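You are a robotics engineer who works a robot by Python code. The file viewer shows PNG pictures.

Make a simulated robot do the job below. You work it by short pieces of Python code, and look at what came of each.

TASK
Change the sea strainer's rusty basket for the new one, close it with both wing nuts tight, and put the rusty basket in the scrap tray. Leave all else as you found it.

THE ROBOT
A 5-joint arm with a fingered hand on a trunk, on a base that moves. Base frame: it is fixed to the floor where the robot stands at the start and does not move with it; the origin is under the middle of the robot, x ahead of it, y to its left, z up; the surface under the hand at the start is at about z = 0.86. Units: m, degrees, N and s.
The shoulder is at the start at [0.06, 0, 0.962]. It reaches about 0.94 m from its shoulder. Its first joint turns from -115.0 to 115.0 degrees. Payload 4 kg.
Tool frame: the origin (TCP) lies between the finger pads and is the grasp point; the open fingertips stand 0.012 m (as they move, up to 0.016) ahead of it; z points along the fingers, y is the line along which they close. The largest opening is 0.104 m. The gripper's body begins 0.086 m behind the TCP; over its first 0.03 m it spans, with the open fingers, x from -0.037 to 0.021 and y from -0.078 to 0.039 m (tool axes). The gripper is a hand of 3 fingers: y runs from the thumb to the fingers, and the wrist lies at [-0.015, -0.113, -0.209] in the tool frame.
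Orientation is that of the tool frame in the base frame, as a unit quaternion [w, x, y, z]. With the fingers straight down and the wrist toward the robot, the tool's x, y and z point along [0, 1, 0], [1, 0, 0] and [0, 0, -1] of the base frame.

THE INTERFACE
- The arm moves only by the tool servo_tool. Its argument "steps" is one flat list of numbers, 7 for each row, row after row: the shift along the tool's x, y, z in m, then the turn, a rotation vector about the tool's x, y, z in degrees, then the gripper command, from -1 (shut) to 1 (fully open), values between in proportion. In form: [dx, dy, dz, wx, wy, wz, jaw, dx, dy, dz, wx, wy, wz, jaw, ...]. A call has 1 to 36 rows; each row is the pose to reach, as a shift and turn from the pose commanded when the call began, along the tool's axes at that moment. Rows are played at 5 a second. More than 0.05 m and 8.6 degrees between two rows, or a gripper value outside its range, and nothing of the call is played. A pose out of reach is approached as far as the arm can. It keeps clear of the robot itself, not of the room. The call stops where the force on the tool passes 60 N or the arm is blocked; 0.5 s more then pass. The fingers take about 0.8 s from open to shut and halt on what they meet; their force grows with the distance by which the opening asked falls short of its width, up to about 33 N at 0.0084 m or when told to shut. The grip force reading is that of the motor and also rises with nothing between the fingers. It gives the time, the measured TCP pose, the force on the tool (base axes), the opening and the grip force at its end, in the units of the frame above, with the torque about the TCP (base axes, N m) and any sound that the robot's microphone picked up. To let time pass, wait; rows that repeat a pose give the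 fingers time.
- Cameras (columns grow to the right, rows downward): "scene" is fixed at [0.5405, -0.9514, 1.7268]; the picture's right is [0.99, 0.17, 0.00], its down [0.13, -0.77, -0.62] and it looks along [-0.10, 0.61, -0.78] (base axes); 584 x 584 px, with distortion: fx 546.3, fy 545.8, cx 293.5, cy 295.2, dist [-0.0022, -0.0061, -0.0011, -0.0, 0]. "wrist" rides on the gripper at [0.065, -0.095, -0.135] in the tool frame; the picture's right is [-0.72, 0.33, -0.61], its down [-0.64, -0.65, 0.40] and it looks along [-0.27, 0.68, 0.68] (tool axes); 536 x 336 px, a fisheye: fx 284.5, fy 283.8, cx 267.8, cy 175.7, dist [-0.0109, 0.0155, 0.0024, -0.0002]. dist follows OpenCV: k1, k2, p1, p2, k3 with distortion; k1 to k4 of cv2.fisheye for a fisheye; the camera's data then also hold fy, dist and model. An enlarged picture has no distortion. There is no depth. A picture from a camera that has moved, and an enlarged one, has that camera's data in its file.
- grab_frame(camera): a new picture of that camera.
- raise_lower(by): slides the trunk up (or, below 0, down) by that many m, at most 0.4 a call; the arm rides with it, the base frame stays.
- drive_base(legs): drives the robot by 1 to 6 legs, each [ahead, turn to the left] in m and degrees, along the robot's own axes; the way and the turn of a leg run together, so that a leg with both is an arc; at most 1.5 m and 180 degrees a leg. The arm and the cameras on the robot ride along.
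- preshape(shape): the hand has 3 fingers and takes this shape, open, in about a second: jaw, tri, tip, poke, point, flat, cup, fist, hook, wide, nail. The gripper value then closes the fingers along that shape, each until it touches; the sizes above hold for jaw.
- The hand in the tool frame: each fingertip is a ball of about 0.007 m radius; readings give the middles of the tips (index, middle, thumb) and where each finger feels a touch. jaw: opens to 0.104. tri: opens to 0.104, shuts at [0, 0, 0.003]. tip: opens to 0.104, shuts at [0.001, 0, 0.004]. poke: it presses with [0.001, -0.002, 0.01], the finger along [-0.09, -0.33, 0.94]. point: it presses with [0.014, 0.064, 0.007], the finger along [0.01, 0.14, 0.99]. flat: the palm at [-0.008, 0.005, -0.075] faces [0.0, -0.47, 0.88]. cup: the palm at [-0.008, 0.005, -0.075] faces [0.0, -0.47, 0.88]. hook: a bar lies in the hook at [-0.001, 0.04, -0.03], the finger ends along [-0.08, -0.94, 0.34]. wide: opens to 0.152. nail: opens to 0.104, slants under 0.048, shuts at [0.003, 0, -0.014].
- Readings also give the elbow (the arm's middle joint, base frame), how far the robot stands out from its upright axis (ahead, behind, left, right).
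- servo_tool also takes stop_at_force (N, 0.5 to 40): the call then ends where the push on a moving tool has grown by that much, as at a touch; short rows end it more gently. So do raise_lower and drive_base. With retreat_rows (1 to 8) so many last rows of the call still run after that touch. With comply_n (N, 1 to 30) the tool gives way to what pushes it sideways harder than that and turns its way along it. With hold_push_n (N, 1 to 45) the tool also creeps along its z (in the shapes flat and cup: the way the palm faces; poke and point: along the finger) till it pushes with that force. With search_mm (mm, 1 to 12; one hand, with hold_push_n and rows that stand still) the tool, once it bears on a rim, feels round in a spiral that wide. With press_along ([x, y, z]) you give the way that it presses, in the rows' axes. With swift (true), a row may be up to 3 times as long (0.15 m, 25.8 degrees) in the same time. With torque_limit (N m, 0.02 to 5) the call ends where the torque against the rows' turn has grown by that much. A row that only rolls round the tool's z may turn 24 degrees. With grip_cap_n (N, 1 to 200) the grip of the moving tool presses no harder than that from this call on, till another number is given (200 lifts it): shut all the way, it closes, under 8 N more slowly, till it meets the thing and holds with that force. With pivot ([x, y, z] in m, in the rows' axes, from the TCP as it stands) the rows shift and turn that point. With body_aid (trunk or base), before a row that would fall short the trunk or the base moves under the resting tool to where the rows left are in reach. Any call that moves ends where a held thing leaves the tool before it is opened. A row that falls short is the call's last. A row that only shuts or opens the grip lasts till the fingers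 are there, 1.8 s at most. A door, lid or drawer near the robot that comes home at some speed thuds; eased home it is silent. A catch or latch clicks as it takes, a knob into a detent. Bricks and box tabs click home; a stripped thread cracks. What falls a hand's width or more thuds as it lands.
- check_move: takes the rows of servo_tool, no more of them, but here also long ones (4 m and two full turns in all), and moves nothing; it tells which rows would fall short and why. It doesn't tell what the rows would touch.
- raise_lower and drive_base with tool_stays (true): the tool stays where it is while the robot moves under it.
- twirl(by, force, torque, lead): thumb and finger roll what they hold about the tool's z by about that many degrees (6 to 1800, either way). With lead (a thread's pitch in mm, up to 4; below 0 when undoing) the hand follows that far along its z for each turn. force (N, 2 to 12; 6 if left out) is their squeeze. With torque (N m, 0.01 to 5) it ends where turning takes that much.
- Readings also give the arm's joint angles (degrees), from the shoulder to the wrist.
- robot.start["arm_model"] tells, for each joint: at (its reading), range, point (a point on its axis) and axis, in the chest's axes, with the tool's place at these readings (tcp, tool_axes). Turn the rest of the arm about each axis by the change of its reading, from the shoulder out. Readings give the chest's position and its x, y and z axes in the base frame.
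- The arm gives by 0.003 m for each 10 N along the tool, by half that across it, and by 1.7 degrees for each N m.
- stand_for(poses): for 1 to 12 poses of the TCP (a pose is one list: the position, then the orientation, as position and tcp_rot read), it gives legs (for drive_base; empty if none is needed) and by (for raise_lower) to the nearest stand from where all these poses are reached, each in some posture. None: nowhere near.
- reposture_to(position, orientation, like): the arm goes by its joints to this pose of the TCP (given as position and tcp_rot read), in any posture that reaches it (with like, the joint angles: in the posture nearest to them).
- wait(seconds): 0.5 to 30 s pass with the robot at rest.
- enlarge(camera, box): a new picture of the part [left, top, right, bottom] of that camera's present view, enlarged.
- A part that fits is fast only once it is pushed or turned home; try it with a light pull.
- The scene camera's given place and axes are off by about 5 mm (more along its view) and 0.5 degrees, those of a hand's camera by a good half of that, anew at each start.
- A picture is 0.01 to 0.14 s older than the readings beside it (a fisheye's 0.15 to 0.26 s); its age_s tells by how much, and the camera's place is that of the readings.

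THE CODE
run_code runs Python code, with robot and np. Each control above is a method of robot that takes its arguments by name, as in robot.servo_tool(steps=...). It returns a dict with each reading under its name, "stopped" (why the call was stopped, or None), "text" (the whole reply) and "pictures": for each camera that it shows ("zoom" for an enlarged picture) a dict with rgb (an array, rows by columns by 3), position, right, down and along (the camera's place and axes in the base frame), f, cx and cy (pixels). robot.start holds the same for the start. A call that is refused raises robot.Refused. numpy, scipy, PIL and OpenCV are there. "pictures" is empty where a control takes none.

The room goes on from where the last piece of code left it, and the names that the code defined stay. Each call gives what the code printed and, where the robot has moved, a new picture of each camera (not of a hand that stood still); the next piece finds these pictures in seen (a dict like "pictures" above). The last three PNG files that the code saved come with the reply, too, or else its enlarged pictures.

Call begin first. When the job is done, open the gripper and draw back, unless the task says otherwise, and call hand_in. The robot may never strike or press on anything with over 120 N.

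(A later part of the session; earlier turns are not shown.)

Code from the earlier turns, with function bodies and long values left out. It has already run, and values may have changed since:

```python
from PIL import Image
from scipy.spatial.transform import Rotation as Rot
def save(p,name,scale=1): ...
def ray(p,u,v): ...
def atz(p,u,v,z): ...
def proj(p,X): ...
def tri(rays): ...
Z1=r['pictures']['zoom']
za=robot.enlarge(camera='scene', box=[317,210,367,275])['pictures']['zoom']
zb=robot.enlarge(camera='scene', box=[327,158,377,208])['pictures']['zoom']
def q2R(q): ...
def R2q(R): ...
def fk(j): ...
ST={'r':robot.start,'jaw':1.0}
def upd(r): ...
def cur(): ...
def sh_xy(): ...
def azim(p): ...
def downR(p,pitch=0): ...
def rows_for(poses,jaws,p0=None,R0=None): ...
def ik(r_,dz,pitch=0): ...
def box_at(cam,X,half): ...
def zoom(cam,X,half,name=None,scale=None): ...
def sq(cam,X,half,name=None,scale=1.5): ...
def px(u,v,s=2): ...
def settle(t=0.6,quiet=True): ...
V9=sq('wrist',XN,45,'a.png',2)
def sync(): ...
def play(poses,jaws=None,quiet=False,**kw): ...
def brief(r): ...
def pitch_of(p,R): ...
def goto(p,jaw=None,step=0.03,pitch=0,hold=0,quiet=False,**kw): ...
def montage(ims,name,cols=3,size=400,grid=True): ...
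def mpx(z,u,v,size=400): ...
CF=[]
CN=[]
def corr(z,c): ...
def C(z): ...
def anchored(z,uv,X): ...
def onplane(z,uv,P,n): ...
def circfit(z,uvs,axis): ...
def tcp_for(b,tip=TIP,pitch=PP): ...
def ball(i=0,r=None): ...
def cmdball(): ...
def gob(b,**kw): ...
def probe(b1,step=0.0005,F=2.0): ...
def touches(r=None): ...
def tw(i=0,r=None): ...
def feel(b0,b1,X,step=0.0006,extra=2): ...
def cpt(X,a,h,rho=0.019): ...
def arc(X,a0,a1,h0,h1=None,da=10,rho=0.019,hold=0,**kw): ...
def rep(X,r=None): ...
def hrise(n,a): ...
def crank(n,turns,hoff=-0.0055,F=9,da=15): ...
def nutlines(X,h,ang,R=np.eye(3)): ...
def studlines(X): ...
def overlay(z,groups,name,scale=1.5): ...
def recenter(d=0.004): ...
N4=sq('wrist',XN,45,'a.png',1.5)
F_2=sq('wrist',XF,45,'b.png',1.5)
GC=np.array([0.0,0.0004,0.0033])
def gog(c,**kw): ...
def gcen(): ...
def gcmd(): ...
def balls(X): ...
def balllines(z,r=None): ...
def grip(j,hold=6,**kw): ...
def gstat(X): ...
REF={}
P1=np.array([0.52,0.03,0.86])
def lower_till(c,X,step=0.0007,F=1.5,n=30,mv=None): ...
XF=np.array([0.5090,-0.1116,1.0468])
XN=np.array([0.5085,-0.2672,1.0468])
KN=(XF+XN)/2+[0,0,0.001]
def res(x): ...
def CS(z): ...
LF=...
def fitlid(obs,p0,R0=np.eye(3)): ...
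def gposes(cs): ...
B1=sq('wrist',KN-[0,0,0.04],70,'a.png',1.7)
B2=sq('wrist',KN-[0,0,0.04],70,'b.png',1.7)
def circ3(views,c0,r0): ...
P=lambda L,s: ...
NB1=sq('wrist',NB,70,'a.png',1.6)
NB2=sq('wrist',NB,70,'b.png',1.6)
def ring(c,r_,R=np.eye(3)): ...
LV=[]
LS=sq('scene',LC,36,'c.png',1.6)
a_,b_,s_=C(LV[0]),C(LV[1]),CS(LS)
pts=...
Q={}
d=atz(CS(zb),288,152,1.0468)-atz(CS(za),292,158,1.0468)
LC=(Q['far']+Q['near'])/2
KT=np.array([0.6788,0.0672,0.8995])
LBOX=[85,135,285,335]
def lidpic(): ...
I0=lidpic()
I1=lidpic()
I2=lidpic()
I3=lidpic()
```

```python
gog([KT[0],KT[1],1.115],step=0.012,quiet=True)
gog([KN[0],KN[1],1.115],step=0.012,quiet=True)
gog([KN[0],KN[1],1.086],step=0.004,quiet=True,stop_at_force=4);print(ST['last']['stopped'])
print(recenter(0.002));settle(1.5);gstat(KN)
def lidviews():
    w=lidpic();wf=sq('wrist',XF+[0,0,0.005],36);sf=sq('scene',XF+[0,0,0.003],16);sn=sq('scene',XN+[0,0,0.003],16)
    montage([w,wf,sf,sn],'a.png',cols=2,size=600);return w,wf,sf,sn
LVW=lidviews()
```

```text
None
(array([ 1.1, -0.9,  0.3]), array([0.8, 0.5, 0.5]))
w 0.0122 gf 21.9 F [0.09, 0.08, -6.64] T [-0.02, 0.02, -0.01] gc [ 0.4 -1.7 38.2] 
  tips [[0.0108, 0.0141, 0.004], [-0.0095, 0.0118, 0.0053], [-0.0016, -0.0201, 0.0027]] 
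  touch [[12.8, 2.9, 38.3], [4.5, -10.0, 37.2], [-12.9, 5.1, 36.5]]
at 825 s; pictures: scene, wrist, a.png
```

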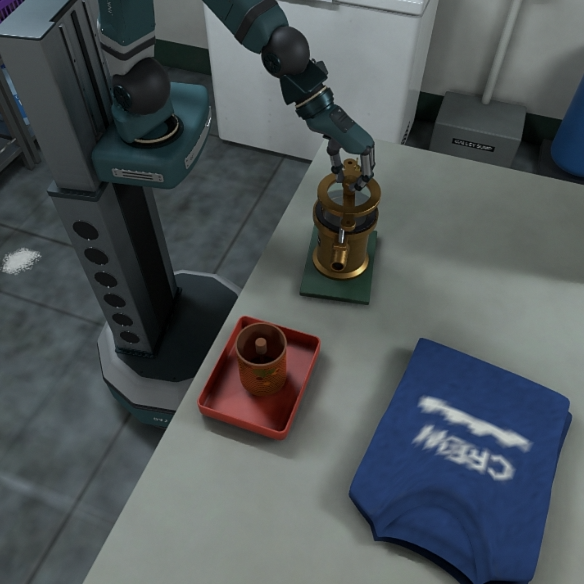

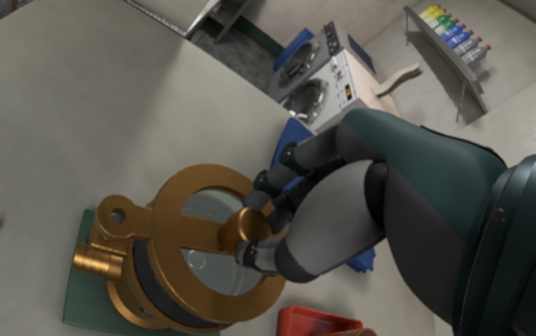

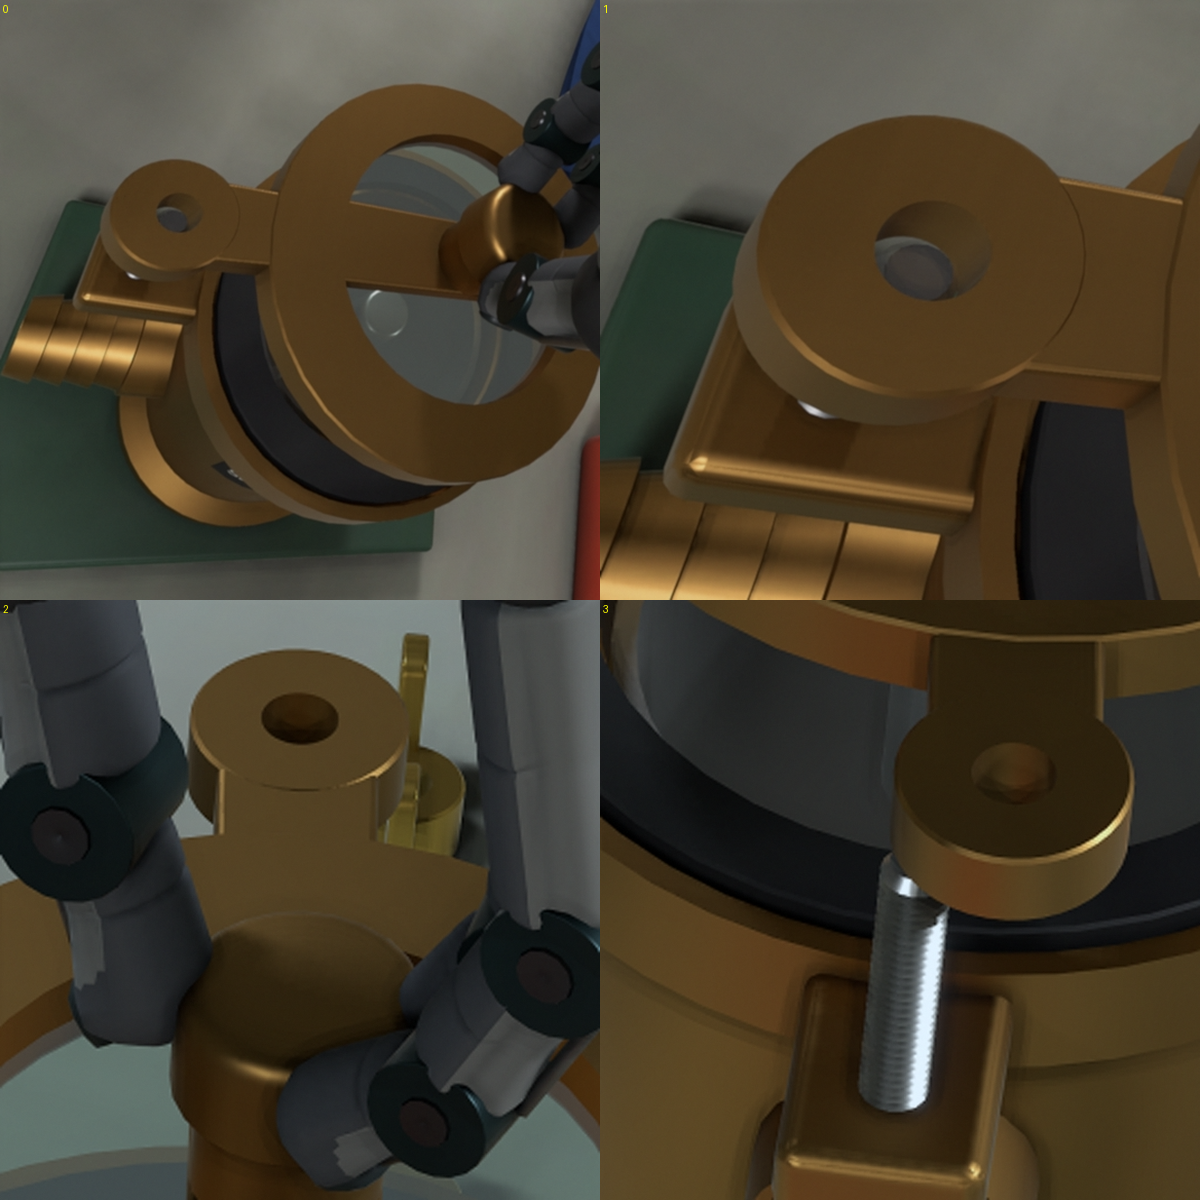

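```python
def fitviews(V,far_w,far_s,near_s,cFR,cFL,stud_w=None):
    w,wf,sf,sn=V;m=lambda z,uv: mpx(z,*uv,size=600)
    cw,cwf=C(w),C(wf)
    if stud_w is not None:
        a=anchored(wf,m(wf,stud_w),XF);d=a['position']-cwf['position'];print('anchor shift',(d*1000).round(1));cwf=a;cw['position']=cw['position']+d
    obs=[(cwf,m(wf,far_w),'far'),(CS(sf),m(sf,far_s),'far'),(CS(sn),m(sn,near_s),'near'),(cw,m(w,cFR),'cFR'),(cw,m(w,cFL),'cFL')]
    pl,Rl=fitlid(obs,KN+[0,0,0.02])
    for k,X in (('far',XF),('near',XN)):
        print(k,'hole bottom rel. stud top',((pl+Rl@(np.array(LF[k])-[0,0,0.010])-X)*1000).round(1))
    return pl,Rl
pl,Rl=fitviews(LVW,(933,250),(300,718),(1014,773),(350,202),(346,281),(917,269))
print('near on plane y',(onplane(CS(LVW[3]),mpx(LVW[3],1014,773,600),XN,np.array([0,1,0]))-XN)*1000,'far',(onplane(CS(LVW[2]),mpx(LVW[2],300,718,600),XF,np.array([0,1,0]))-XF)*1000)
print('stud near check',(onplane(CS(LVW[3]),mpx(LVW[3],894,1090,600),XN,np.array([0,1,0]))-XN)*1000)
settle(5);LVW=lidviews()
```

```text
anchor shift [-0.2  0.3 -0.1]
lid [ 0.5109 -0.1881  1.0615] rotvec [ 1.9 -0.5  5.1] res [0.6 0.3 0.1 0.2 0.6]
far hole bottom rel. stud top [-4.9  1.3  7.2]
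near hole bottom rel. stud top [9.4 2.  2.2]
near on plane y [ 9.50221708  0.         13.83294699] far [-4.71613564e+00 -1.38777878e-13  1.79768956e+01]
stud near check [ 1.96886623e-02  0.00000000e+00 -3.67759910e+01]
at 830 s; pictures: scene, wrist, a.png
```

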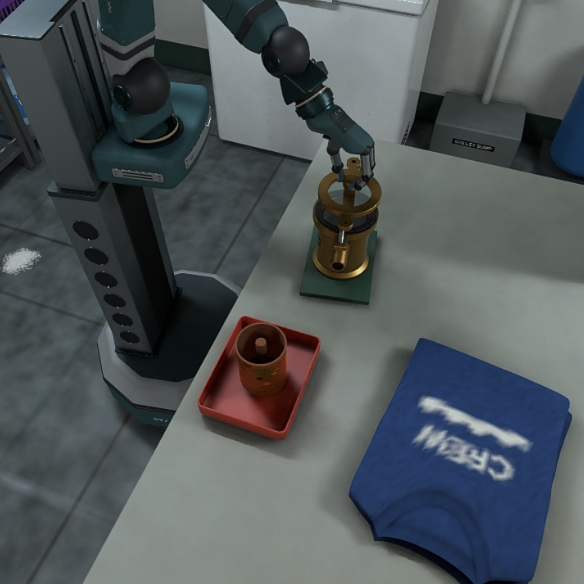

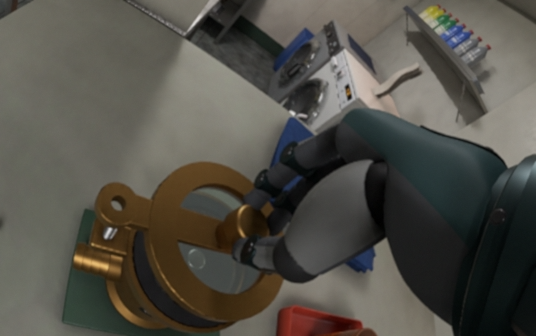

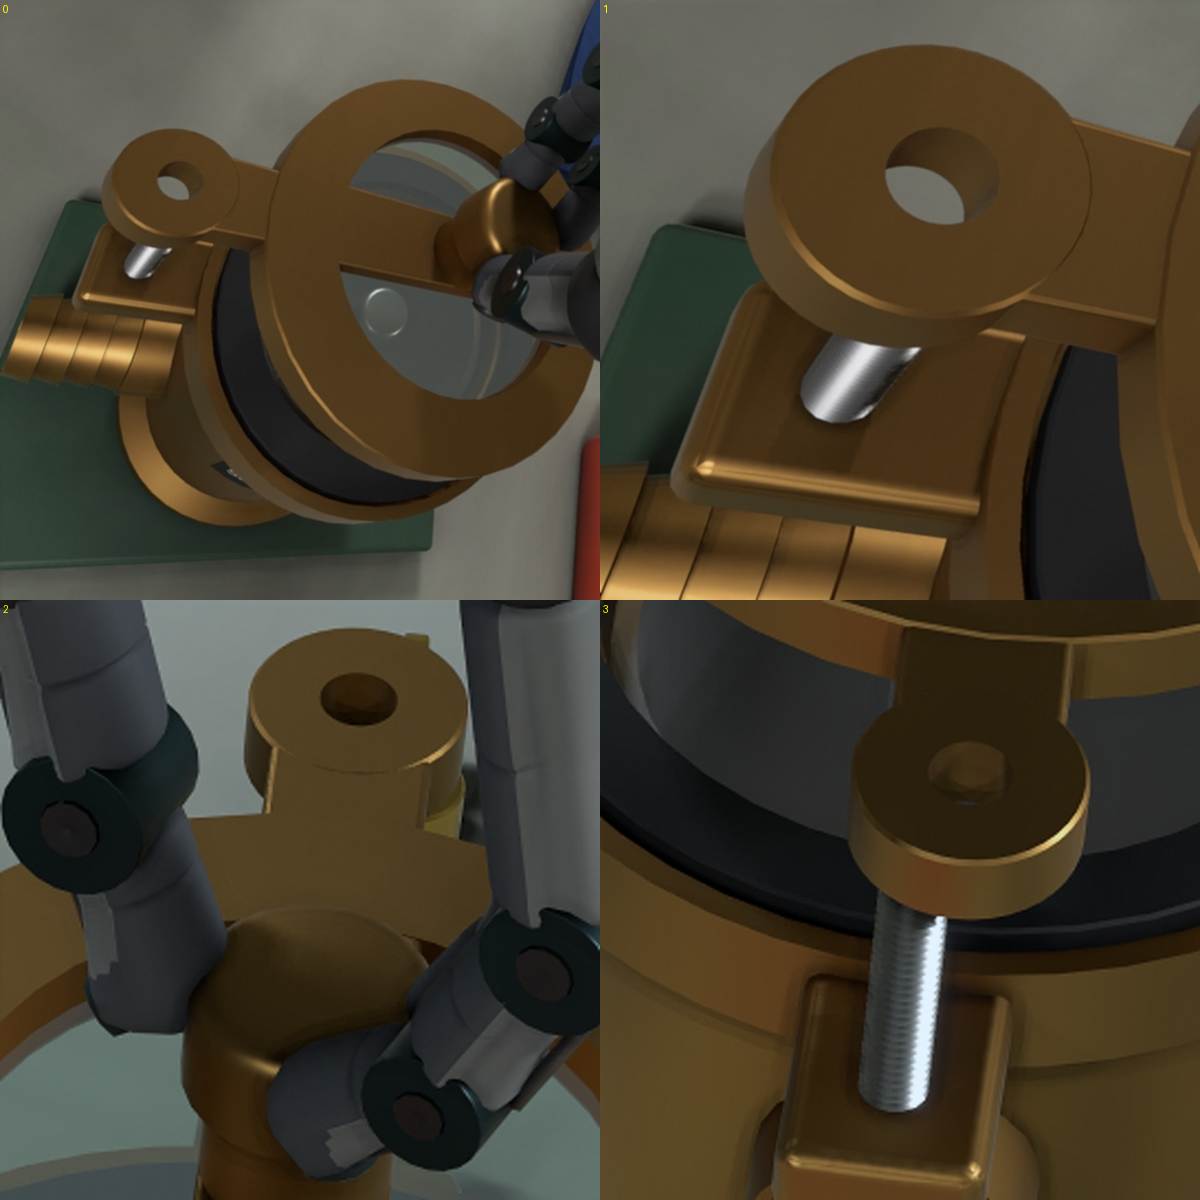

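```python
pl,Rl=fitviews(LVW,(942,176),(359,699),(968,771),(348,187),(339,263))
print(ST['r']['fingertips'],ST['r']['grip_width'],gcen())
nb=pl+Rl@(np.array(LF['near'])-[0,0,0.010])-XN;fb=pl+Rl@(np.array(LF['far'])-[0,0,0.010])-XF
d=-(0.7*nb+0.3*fb);d[2]=0
c=gcmd()+d
gog(c,quiet=True,hold=1)
r=gog(c-[0,0,nb[2]+0.003],step=0.001,stop_at_force=4,hold=2,quiet=True);print(r['stopped']);gstat(KN)
LVW=lidviews()
```

```text
lid [ 0.5117 -0.1865  1.0617] rotvec [3.3 0.8 0.9] res [0.4 0.2 0.1 0.1 0.5]
far hole bottom rel. stud top [1.4 3.4 9.4]
near hole bottom rel. stud top [4.2 3.6 0.4]
[[0.0102, 0.0154, 0.004], [-0.0088, 0.01, 0.0043], [0.0012, -0.017, 0.0021]] 0.0127 [ 0.50907424 -0.19116693  1.08603672]
None
w 0.0126 gf 21.9 F [-0.13, -0.5, -6.7] T [-0.04, 0.02, -0.02] gc [-3.2 -4.2 35.1] 
  tips [[0.0108, 0.0149, 0.0045], [-0.0088, 0.01, 0.0043], [0.0012, -0.017, 0.0021]] 
  touch [[10.4, 0.7, 35.9], [2.3, -12.2, 31.2], [-15.2, 4.5, 33.1]]
at 832 s; pictures: scene, wrist, a.png
```

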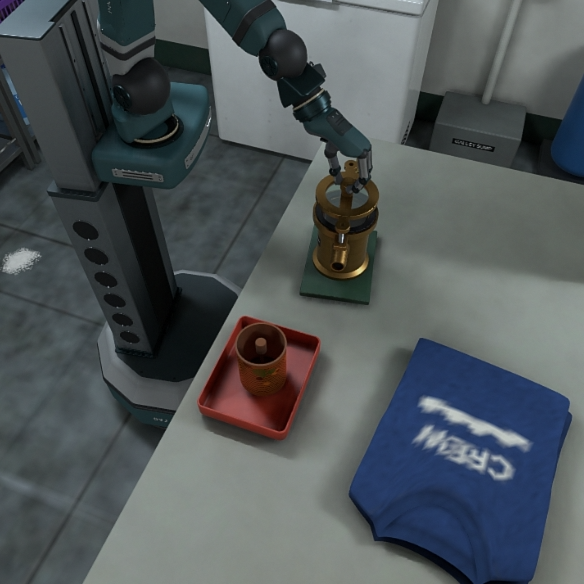

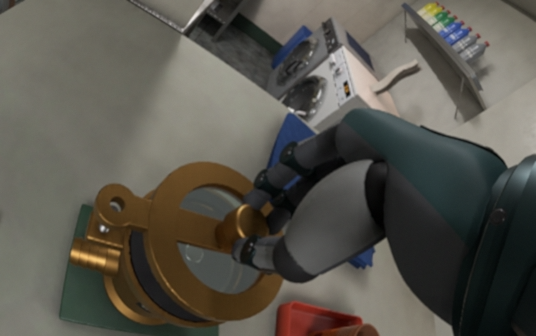

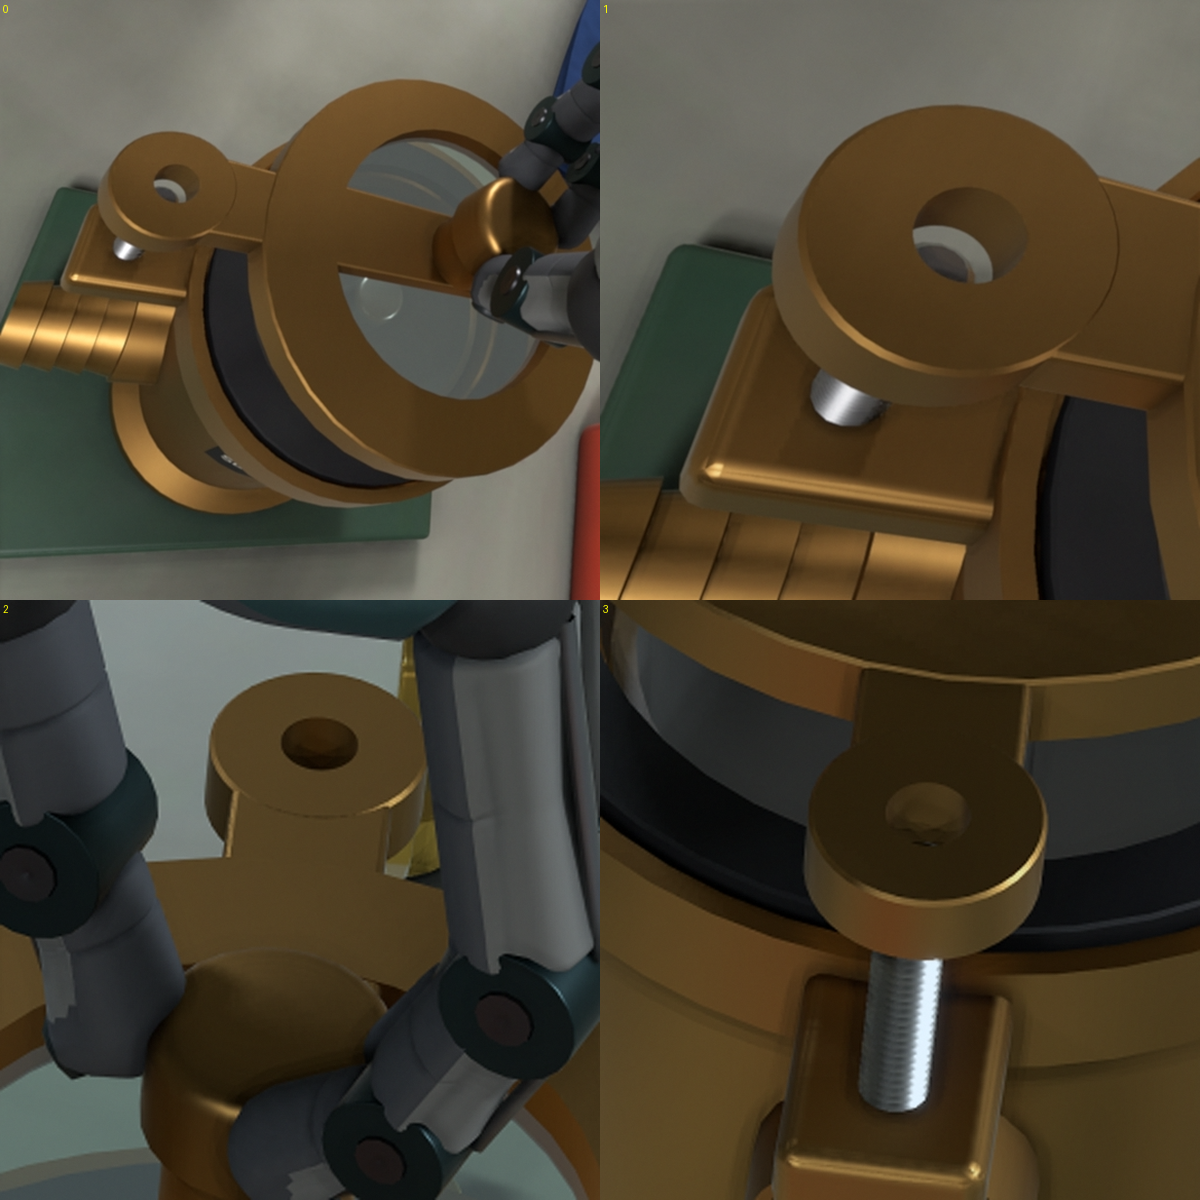

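```python
pl,Rl=fitviews(LVW,(971,235),(319,743),(928,814),(344,187),(337,263))
nb=pl+Rl@(np.array(LF['near'])-[0,0,0.010])-XN;fb=pl+Rl@(np.array(LF['far'])-[0,0,0.010])-XF
d=-(0.6*nb+0.4*fb);d[2]=0;print(d*1000)
c=gcmd()+d
r=gog(c-[0,0,0.004],step=0.001,stop_at_force=4,hold=2,quiet=True);print(r['stopped']);gstat(KN)
LVW=lidviews()
```

```text
lid [ 0.5081 -0.1906  1.0584] rotvec [3.1 2.5 1. ] res [0.1 0.1 0.  0.2 0.3]
far hole bottom rel. stud top [-2.7 -0.8  5.8]
near hole bottom rel. stud top [ 0.4 -0.6 -2.6]
[0.8331818 0.6834496 0.       ]
None
w 0.0127 gf 22.1 F [-0.76, -0.44, -6.91] T [-0.06, 0.05, -0.09] gc [-0.9 -4.2 30.1] 
  tips [[0.0108, 0.0149, 0.0045], [-0.0088, 0.01, 0.0043], [0.0012, -0.017, 0.0021]] 
  touch [[13.1, 0.3, 30.3], [4.7, -11.8, 25.8], [-11.9, 4.7, 28.0]]
at 834 s; pictures: scene, wrist, a.png
```

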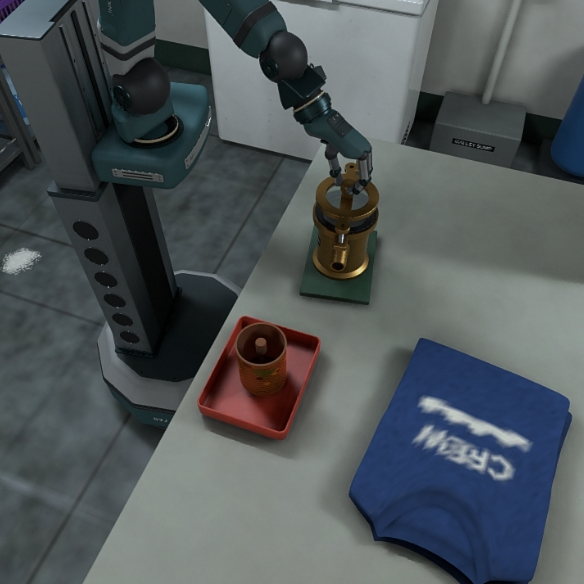

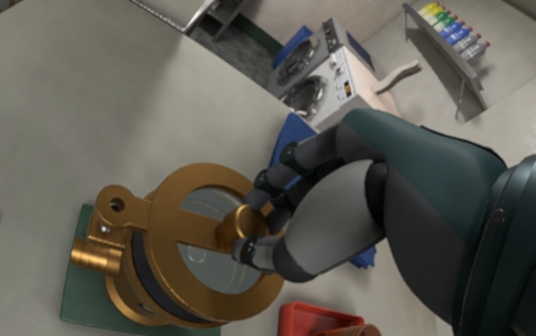

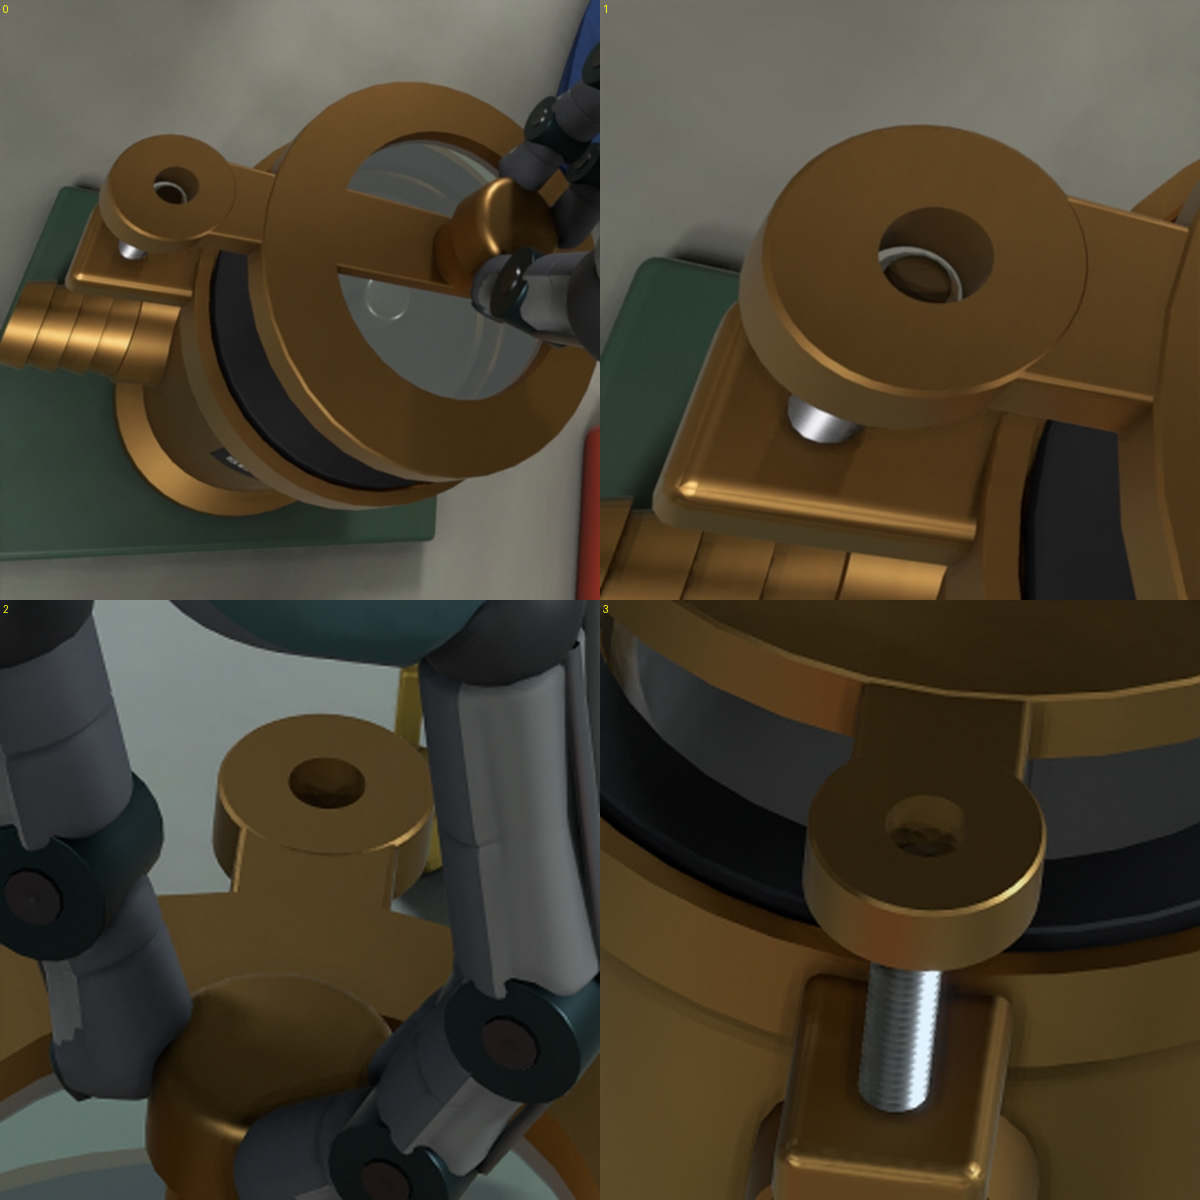

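```python
pl,Rl=fitviews(LVW,(936,255),(327,783),(926,826),(344,189),(336,264))
fb=pl+Rl@(np.array(LF['far'])-[0,0,0.010])-XF
d=-0.5*fb;d[2]=0;print(d*1000)
c=gcmd()+d
gog(c-[0,0,0.0005],quiet=True)
r=gog(c-[0,0,0.006],step=0.001,stop_at_force=4,hold=2,quiet=True);print(r['stopped']);gstat(KN)
LVW=lidviews()
```

```text
lid [ 0.5083 -0.1897  1.0536] rotvec [1.6 2.3 0.6] res [0.2 0.7 0.2 0.2 0.6]
far hole bottom rel. stud top [-1.8 -0.  -1. ]
near hole bottom rel. stud top [ 0.1  0.  -5.4]
[0.89581104 0.020997   0.        ]
None
w 0.0127 gf 22.1 F [-0.98, -0.76, -6.21] T [-0.08, 0.06, -0.09] gc [-2.1 -3.  24.6] 
  tips [[0.0108, 0.0149, 0.0045], [-0.0088, 0.01, 0.0043], [0.0012, -0.017, 0.0021]] 
  touch [[11.6, 1.2, 24.5], [2.1, -10.1, 19.4], [-14.8, 4.1, 23.3]]
at 837 s; pictures: scene, wrist, a.png
```

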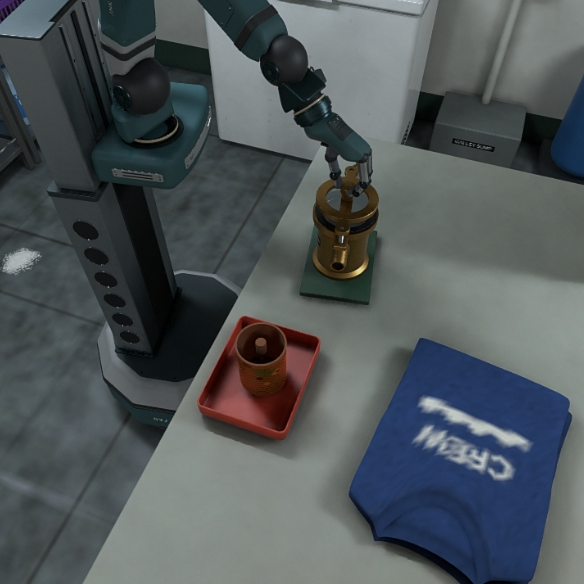

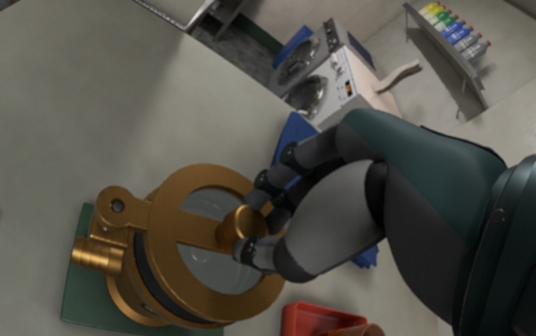

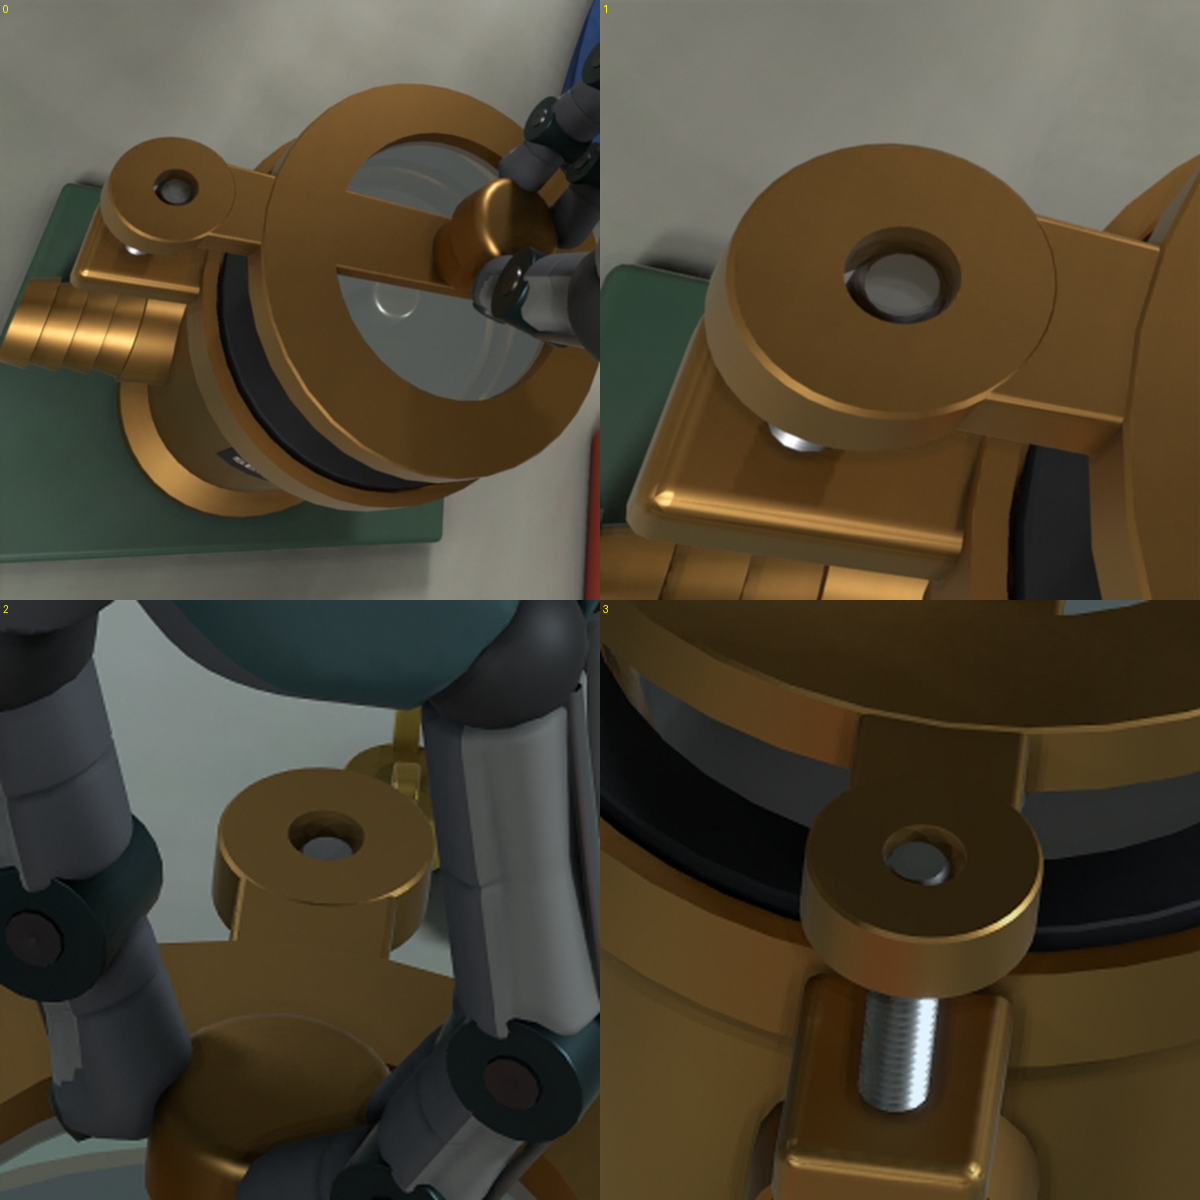

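```python
c=gcmd()
for k in range(16):
    f=np.array(ST['r']['mean force']);c=c-[0,0,0.004 if k<3 else 0.0015]
    c[:2]+=np.clip(f[:2]*0.0002,-0.0005,0.0005)*(np.abs(f[:2])>0.8)
    r=gog(c,step=0.001,hold=2,quiet=True,stop_at_force=12);f=np.array(ST['r']['mean force']);print(((c-KN)*1000).round(1),f,ST['r']['torque'],r['stopped'])
    if f[2]>1.5 or r['stopped']: break
gstat(KN)
LVW=lidviews()
```

```text
[-0.8 -3.8 21.1] [-0.7  -1.64 -6.28] [-0.09, 0.02, -0.07] None
[-0.8 -4.1 17.1] [-0.94 -0.74 -6.88] [-0.09, 0.08, -0.07] None
[-1.  -4.1 13.1] [-0.75 -0.98 -6.71] [-0.07, 0.04, -0.07] None
[-1.  -4.3 11.6] [-0.7  -0.6  -6.86] [-0.03, -0.01, 0.01] None
[-1.  -4.3 10.1] [-0.06 -0.35 -6.84] [-0.07, 0.04, -0.03] None
[-1.  -4.3  8.6] [-0.19 -0.8  -6.62] [-0.04, 0.05, -0.02] None
[-1.  -4.3  7.1] [-0.19 -0.54 -6.96] [-0.04, -0.01, -0.04] None
[-1.  -4.3  5.6] [ 0.21 -0.96 -6.62] [-0.03, 0.03, -0.01] None
[-1.  -4.5  4.1] [-0.84 -1.37 -5.2 ] [-0.07, 0.0, -0.03] None
[-1.1 -4.7  2.6] [-1.08 -0.42 -5.35] [-0.03, -0.01, -0.02] None
[-1.3 -4.7  1.1] [-0.34 -0.31 -1.22] [0.01, 0.01, -0.01] None
[-1.3 -4.7 -0.4] [-0.26 -2.24  1.92] [-0.04, 0.0, -0.04] None
w 0.0121 gf 22.5 F [-0.26, -2.24, 1.92] T [-0.04, 0.0, -0.04] gc [-1.9 -4.2  2.7] 
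  tips [[0.0122, 0.0146, 0.0045], [-0.0091, 0.0086, 0.0029], [0.002, -0.0176, 0.0028]] 
  touch [[12.0, 0.7, 1.4], [1.5, -10.5, -1.0], [-12.2, 4.4, 0.6]]
at 851 s; pictures: scene, wrist, a.png
```

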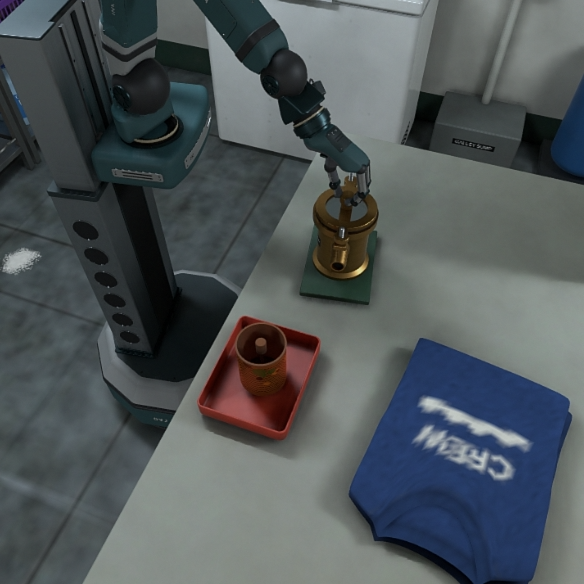

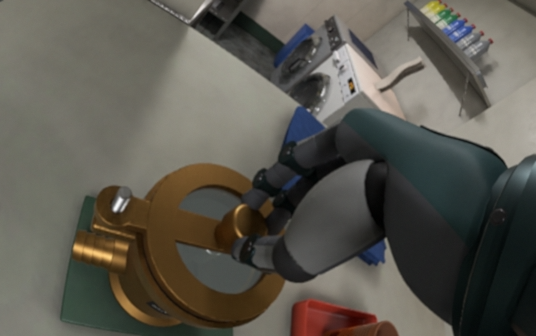

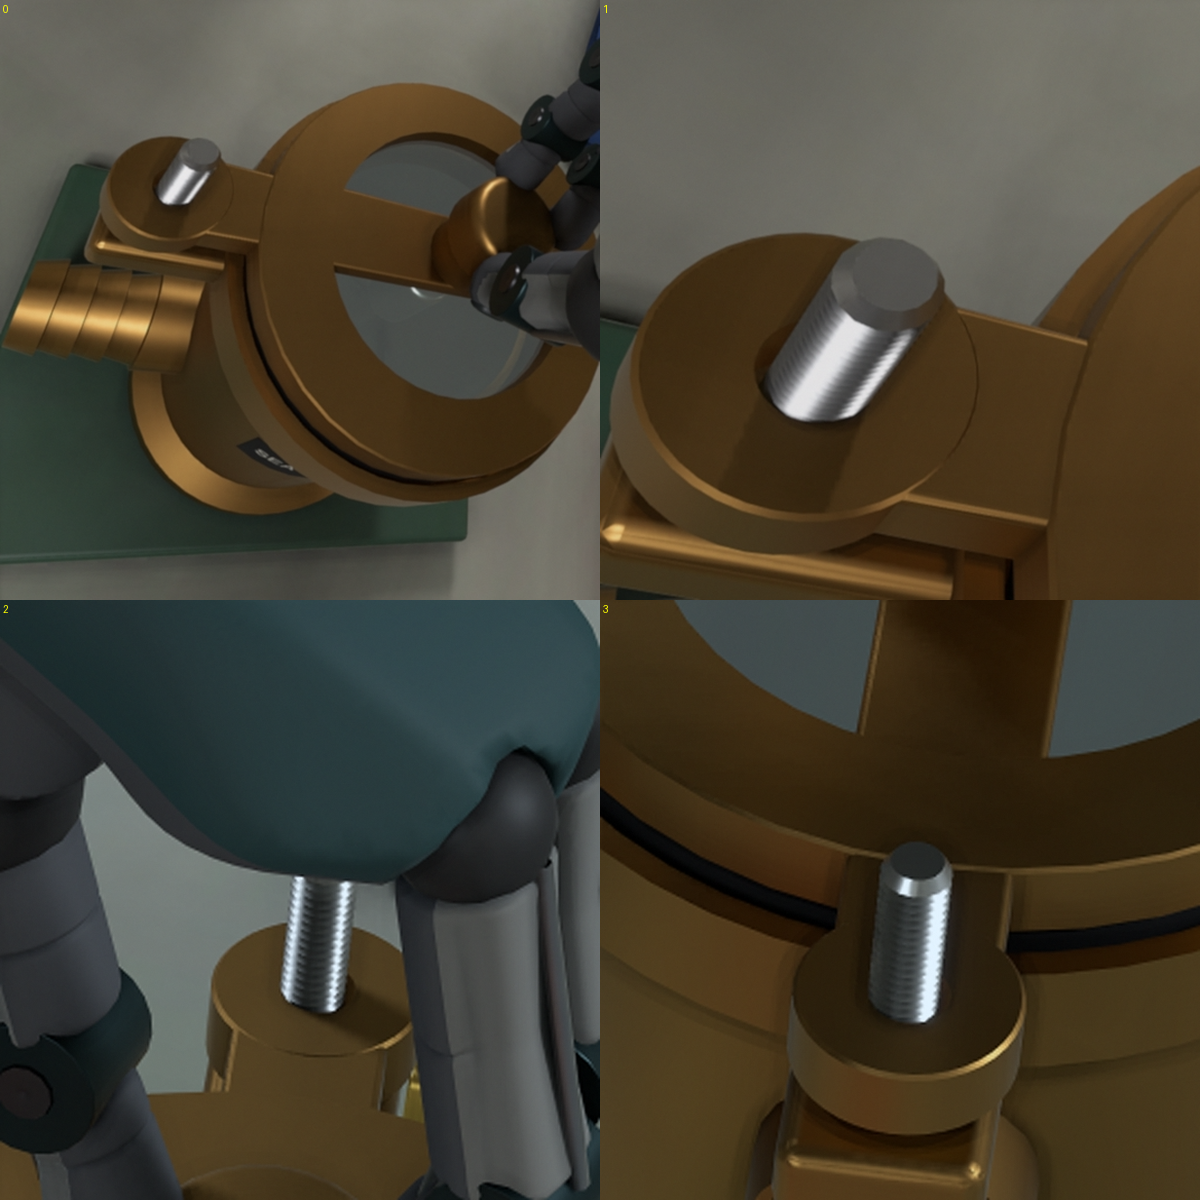

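```python
play([ST['cmd']]*9,[-0.7,-0.62,-0.55,-0.45,-0.35,-0.25,-0.2,-0.2,-0.2],quiet=True);settle();gstat(KN)
gog(KN+[0,0,0.06],step=0.01,quiet=True)
gog([P1[0],P1[1],1.10],jaw=-0.45,quiet=True);gog(P1+[0,0,0.035],quiet=True);print(recenter());settle()
Zc=robot.enlarge(camera='scene', box=[280,155,420,310])['pictures']['zoom']
M=Image.new('RGB',(1168,584));M.paste(Image.fromarray(Z1['rgb']),(0,0));M.paste(Image.fromarray(Zc['rgb']),(584,0));M.save('a.png')
cF=REF['F_put']['c']
gog(cF+[0,0,0.003],step=0.003,quiet=True,stop_at_force=3,hold=2);settle();gstat(P1)
G0=sq('wrist',P1+[0,0,0.008],50)
NT=P1+[0,0,0.0012+0.0207]
overlay(C(G0),[(balllines(C(G0)),'yellow'),(nutlines(NT,0,90+np.degrees(azim(P1))),'cyan')],'b.png')
```

```text
w 0.0407 gf 0.1 F [0.14, 0.12, -0.26] T [0.0, 0.01, -0.03] gc [-3.2 -5.2  3.9] 
  tips [[0.0081, 0.0272, 0.0038], [-0.0081, 0.0274, 0.0043], [0.0002, -0.0283, 0.0022]] 
  touch [None, None, None]
(array([ 0. ,  0.4, -1. ]), array([0.7, 0.6, 0.3]))
w 0.0265 gf 0.0 F [0.12, -0.17, -0.18] T [-0.01, 0.0, 0.0] gc [-0.3  0.4 14. ] 
  tips [[0.0087, 0.021, 0.0038], [-0.0084, 0.0212, 0.0042], [-0.0011, -0.0227, 0.003]] 
  touch [None, None, None]
at 871 s; pictures: scene, wrist, a.png, b.png
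```

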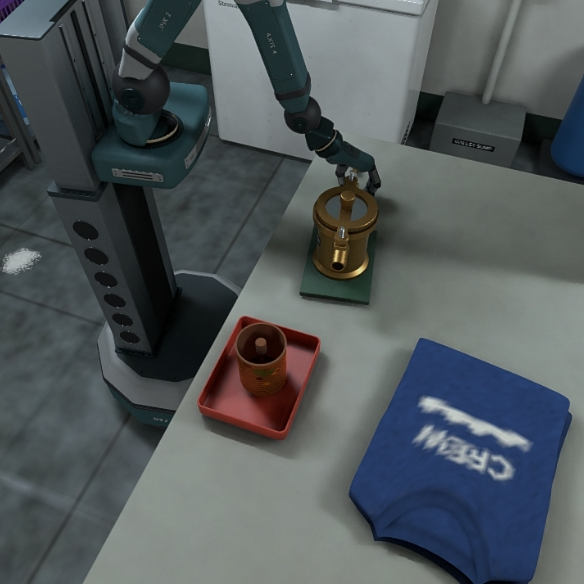

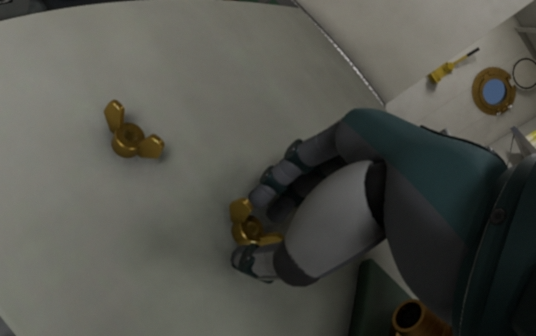

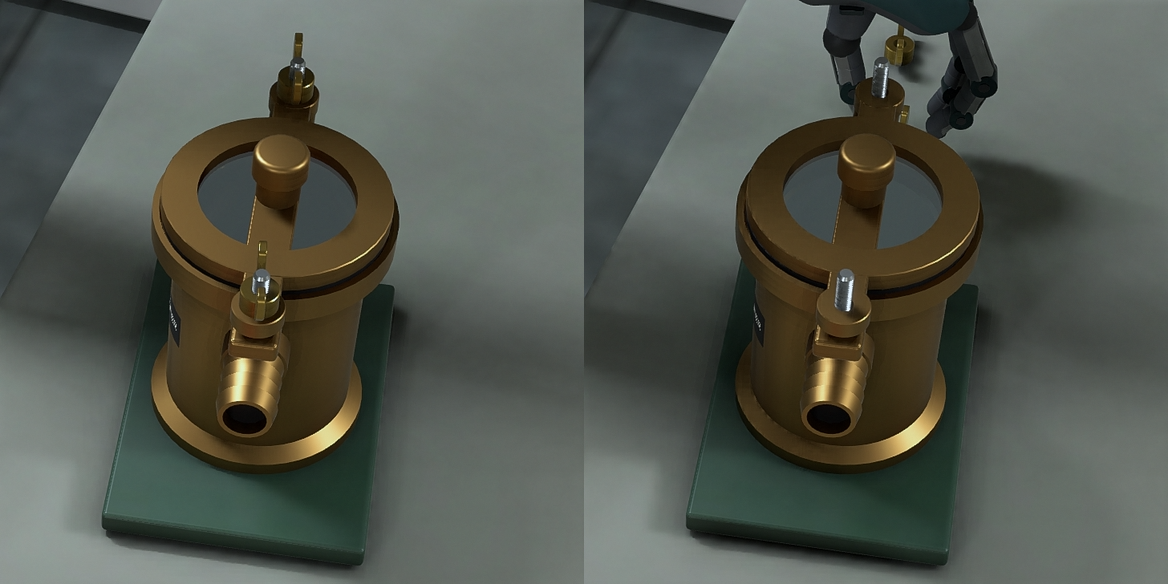

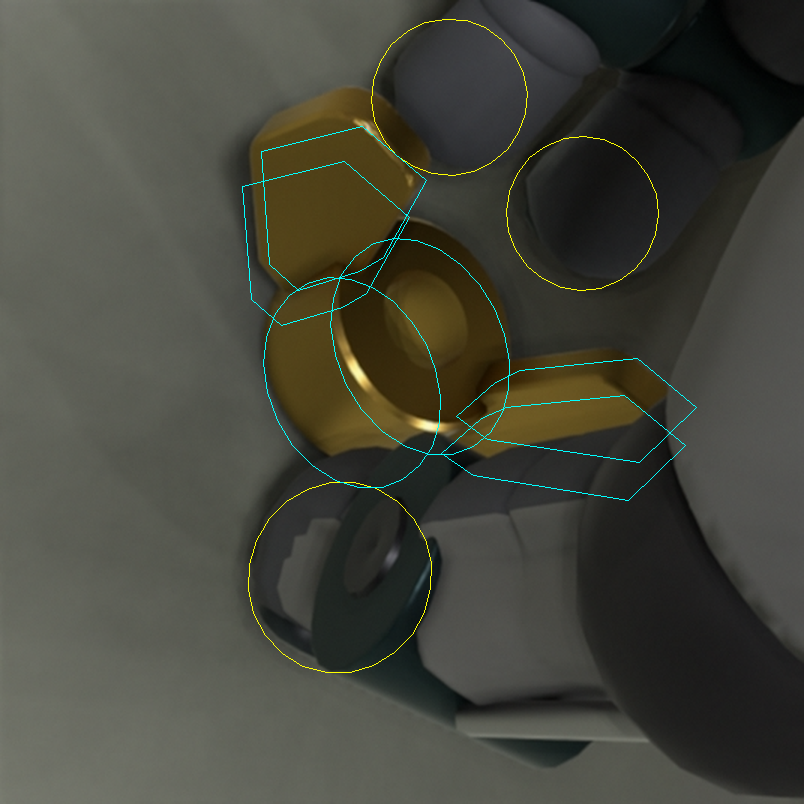

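```python
# wrist camera pose in the tool frame, averaged over settled pictures (free of pose noise)
_ps=[];_Rs=[]
for z in CF+CN+[V9,N4,F_2,B1,B2,NB1,NB2]:
    p,R=z['tcp'];zc=C(z);_ps.append(R.T@(zc['position']-p));_Rs.append(R.T@np.array([zc['right'],zc['down'],zc['along']]).T)
CP=np.mean(_ps,0);CR=Rot.from_matrix(np.array(_Rs)).mean().as_matrix();print(CP,np.std(_ps,0))
def T(z,pitch):
    # camera in a level frame that rides with the hand: origin at GC, x,y as the tool's, z up (left-handed use only)
    M=np.diag([1,1,-1])@Rot.from_euler('x',pitch,degrees=True).as_matrix()
    z=dict(z);z['position']=M@(CP-GC);z['right'],z['down'],z['along']=(M@CR).T;return z
def hand2w(v):
    a=azim(ST['cmd'][0]);return np.array([-np.sin(a)*v[0]+np.cos(a)*v[1],np.cos(a)*v[0]+np.sin(a)*v[1],0])
print('ref F hole',atz(T(REF['F_clear']['img'],-4),*px(453,315,1.5),0.0033)*1000,'ref N hole',atz(T(REF['N_clear']['img'],-4),*px(455,291,1.5),0.0028)*1000)
print('F stud at grip',atz(T(REF['F_grip']['img'],-4),*px(397,347,1.5),0.0083)*1000,'N',atz(T(REF['N_grip']['img'],-4),*px(397,349,1.5),0.0078)*1000)
v=atz(T(G0,-4),*px(426,318,1.5),0.0112-0.0133);print('now',v*1000)
```

```text
[ 0.06398639 -0.09536817 -0.13619167] [0.00071548 0.00076341 0.00083275]
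ref F hole [1.49471802 0.35850422 3.3       ] ref N hole [-0.97541947  2.58267976  2.8       ]
F stud at grip [1.07481287 0.50131867 8.3       ] N [-0.83745807  1.26167207  7.8       ]
now [ 0.87318845  1.95405145 -2.1       ]
at 871 s; pictures: none, as the robot has not moved
```

```python
GP=-1.5
c=gcmd()+hand2w([0.0005,0.0013]);gog(c,jaw=-0.52,quiet=True,hold=2)
c=lower_till(c,P1,step=0.0006,n=12,F=0.9);gstat(P1)
G0=sq('wrist',P1+[0,0,0.008],50,'a.png',1.5)
r=grip(-1,8,grip_cap_n=6);settle(0.8);gstat(P1)
G1=sq('wrist',P1+[0,0,0.008],50,'b.png',1.5)
gog(c+[0,0,0.02],step=0.003,quiet=True,hold=2);settle();gstat(P1)
G2=sq('wrist',gcen(),50,'c.png',1.5)
```

```text
contact at [1.3 0.5 8.9] [0.22 0.11 1.03]
w 0.0243 gf 0.1 F [0.17, 0.14, 1.0] T [0.02, 0.04, -0.01] gc [ 0.5  0.4 10.2] 
  tips [[0.0086, 0.02, 0.0038], [-0.0088, 0.0196, 0.0035], [-0.0005, -0.0202, 0.0029]] 
  touch [None, None, [-23.9, 3.8, 0.6]]
w 0.007 gf 5.5 F [-0.16, -0.16, 0.98] T [-0.01, 0.0, 0.0] gc [ 0.5  0.4 10.5] 
  tips [[0.0103, 0.0109, 0.005], [-0.009, 0.01, 0.0023], [-0.0002, -0.0147, 0.0025]] 
  touch [[5.2, 10.1, 8.6], [5.9, -4.5, 11.1], [-10.4, 2.4, 9.8]]
w 0.0073 gf 5.7 F [0.03, -0.22, -0.65] T [0.0, 0.0, -0.01] gc [ 0.1  0.2 29.9] 
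  tips [[0.0095, 0.0109, 0.0054], [-0.0087, 0.0098, 0.0038], [-0.0002, -0.0147, 0.0025]] 
  touch [[6.7, 7.9, 28.4], [6.0, -4.4, 29.7], [-11.1, 1.8, 28.4]]
at 885 s; pictures: scene, wrist, a.png, b.png, c.png
```

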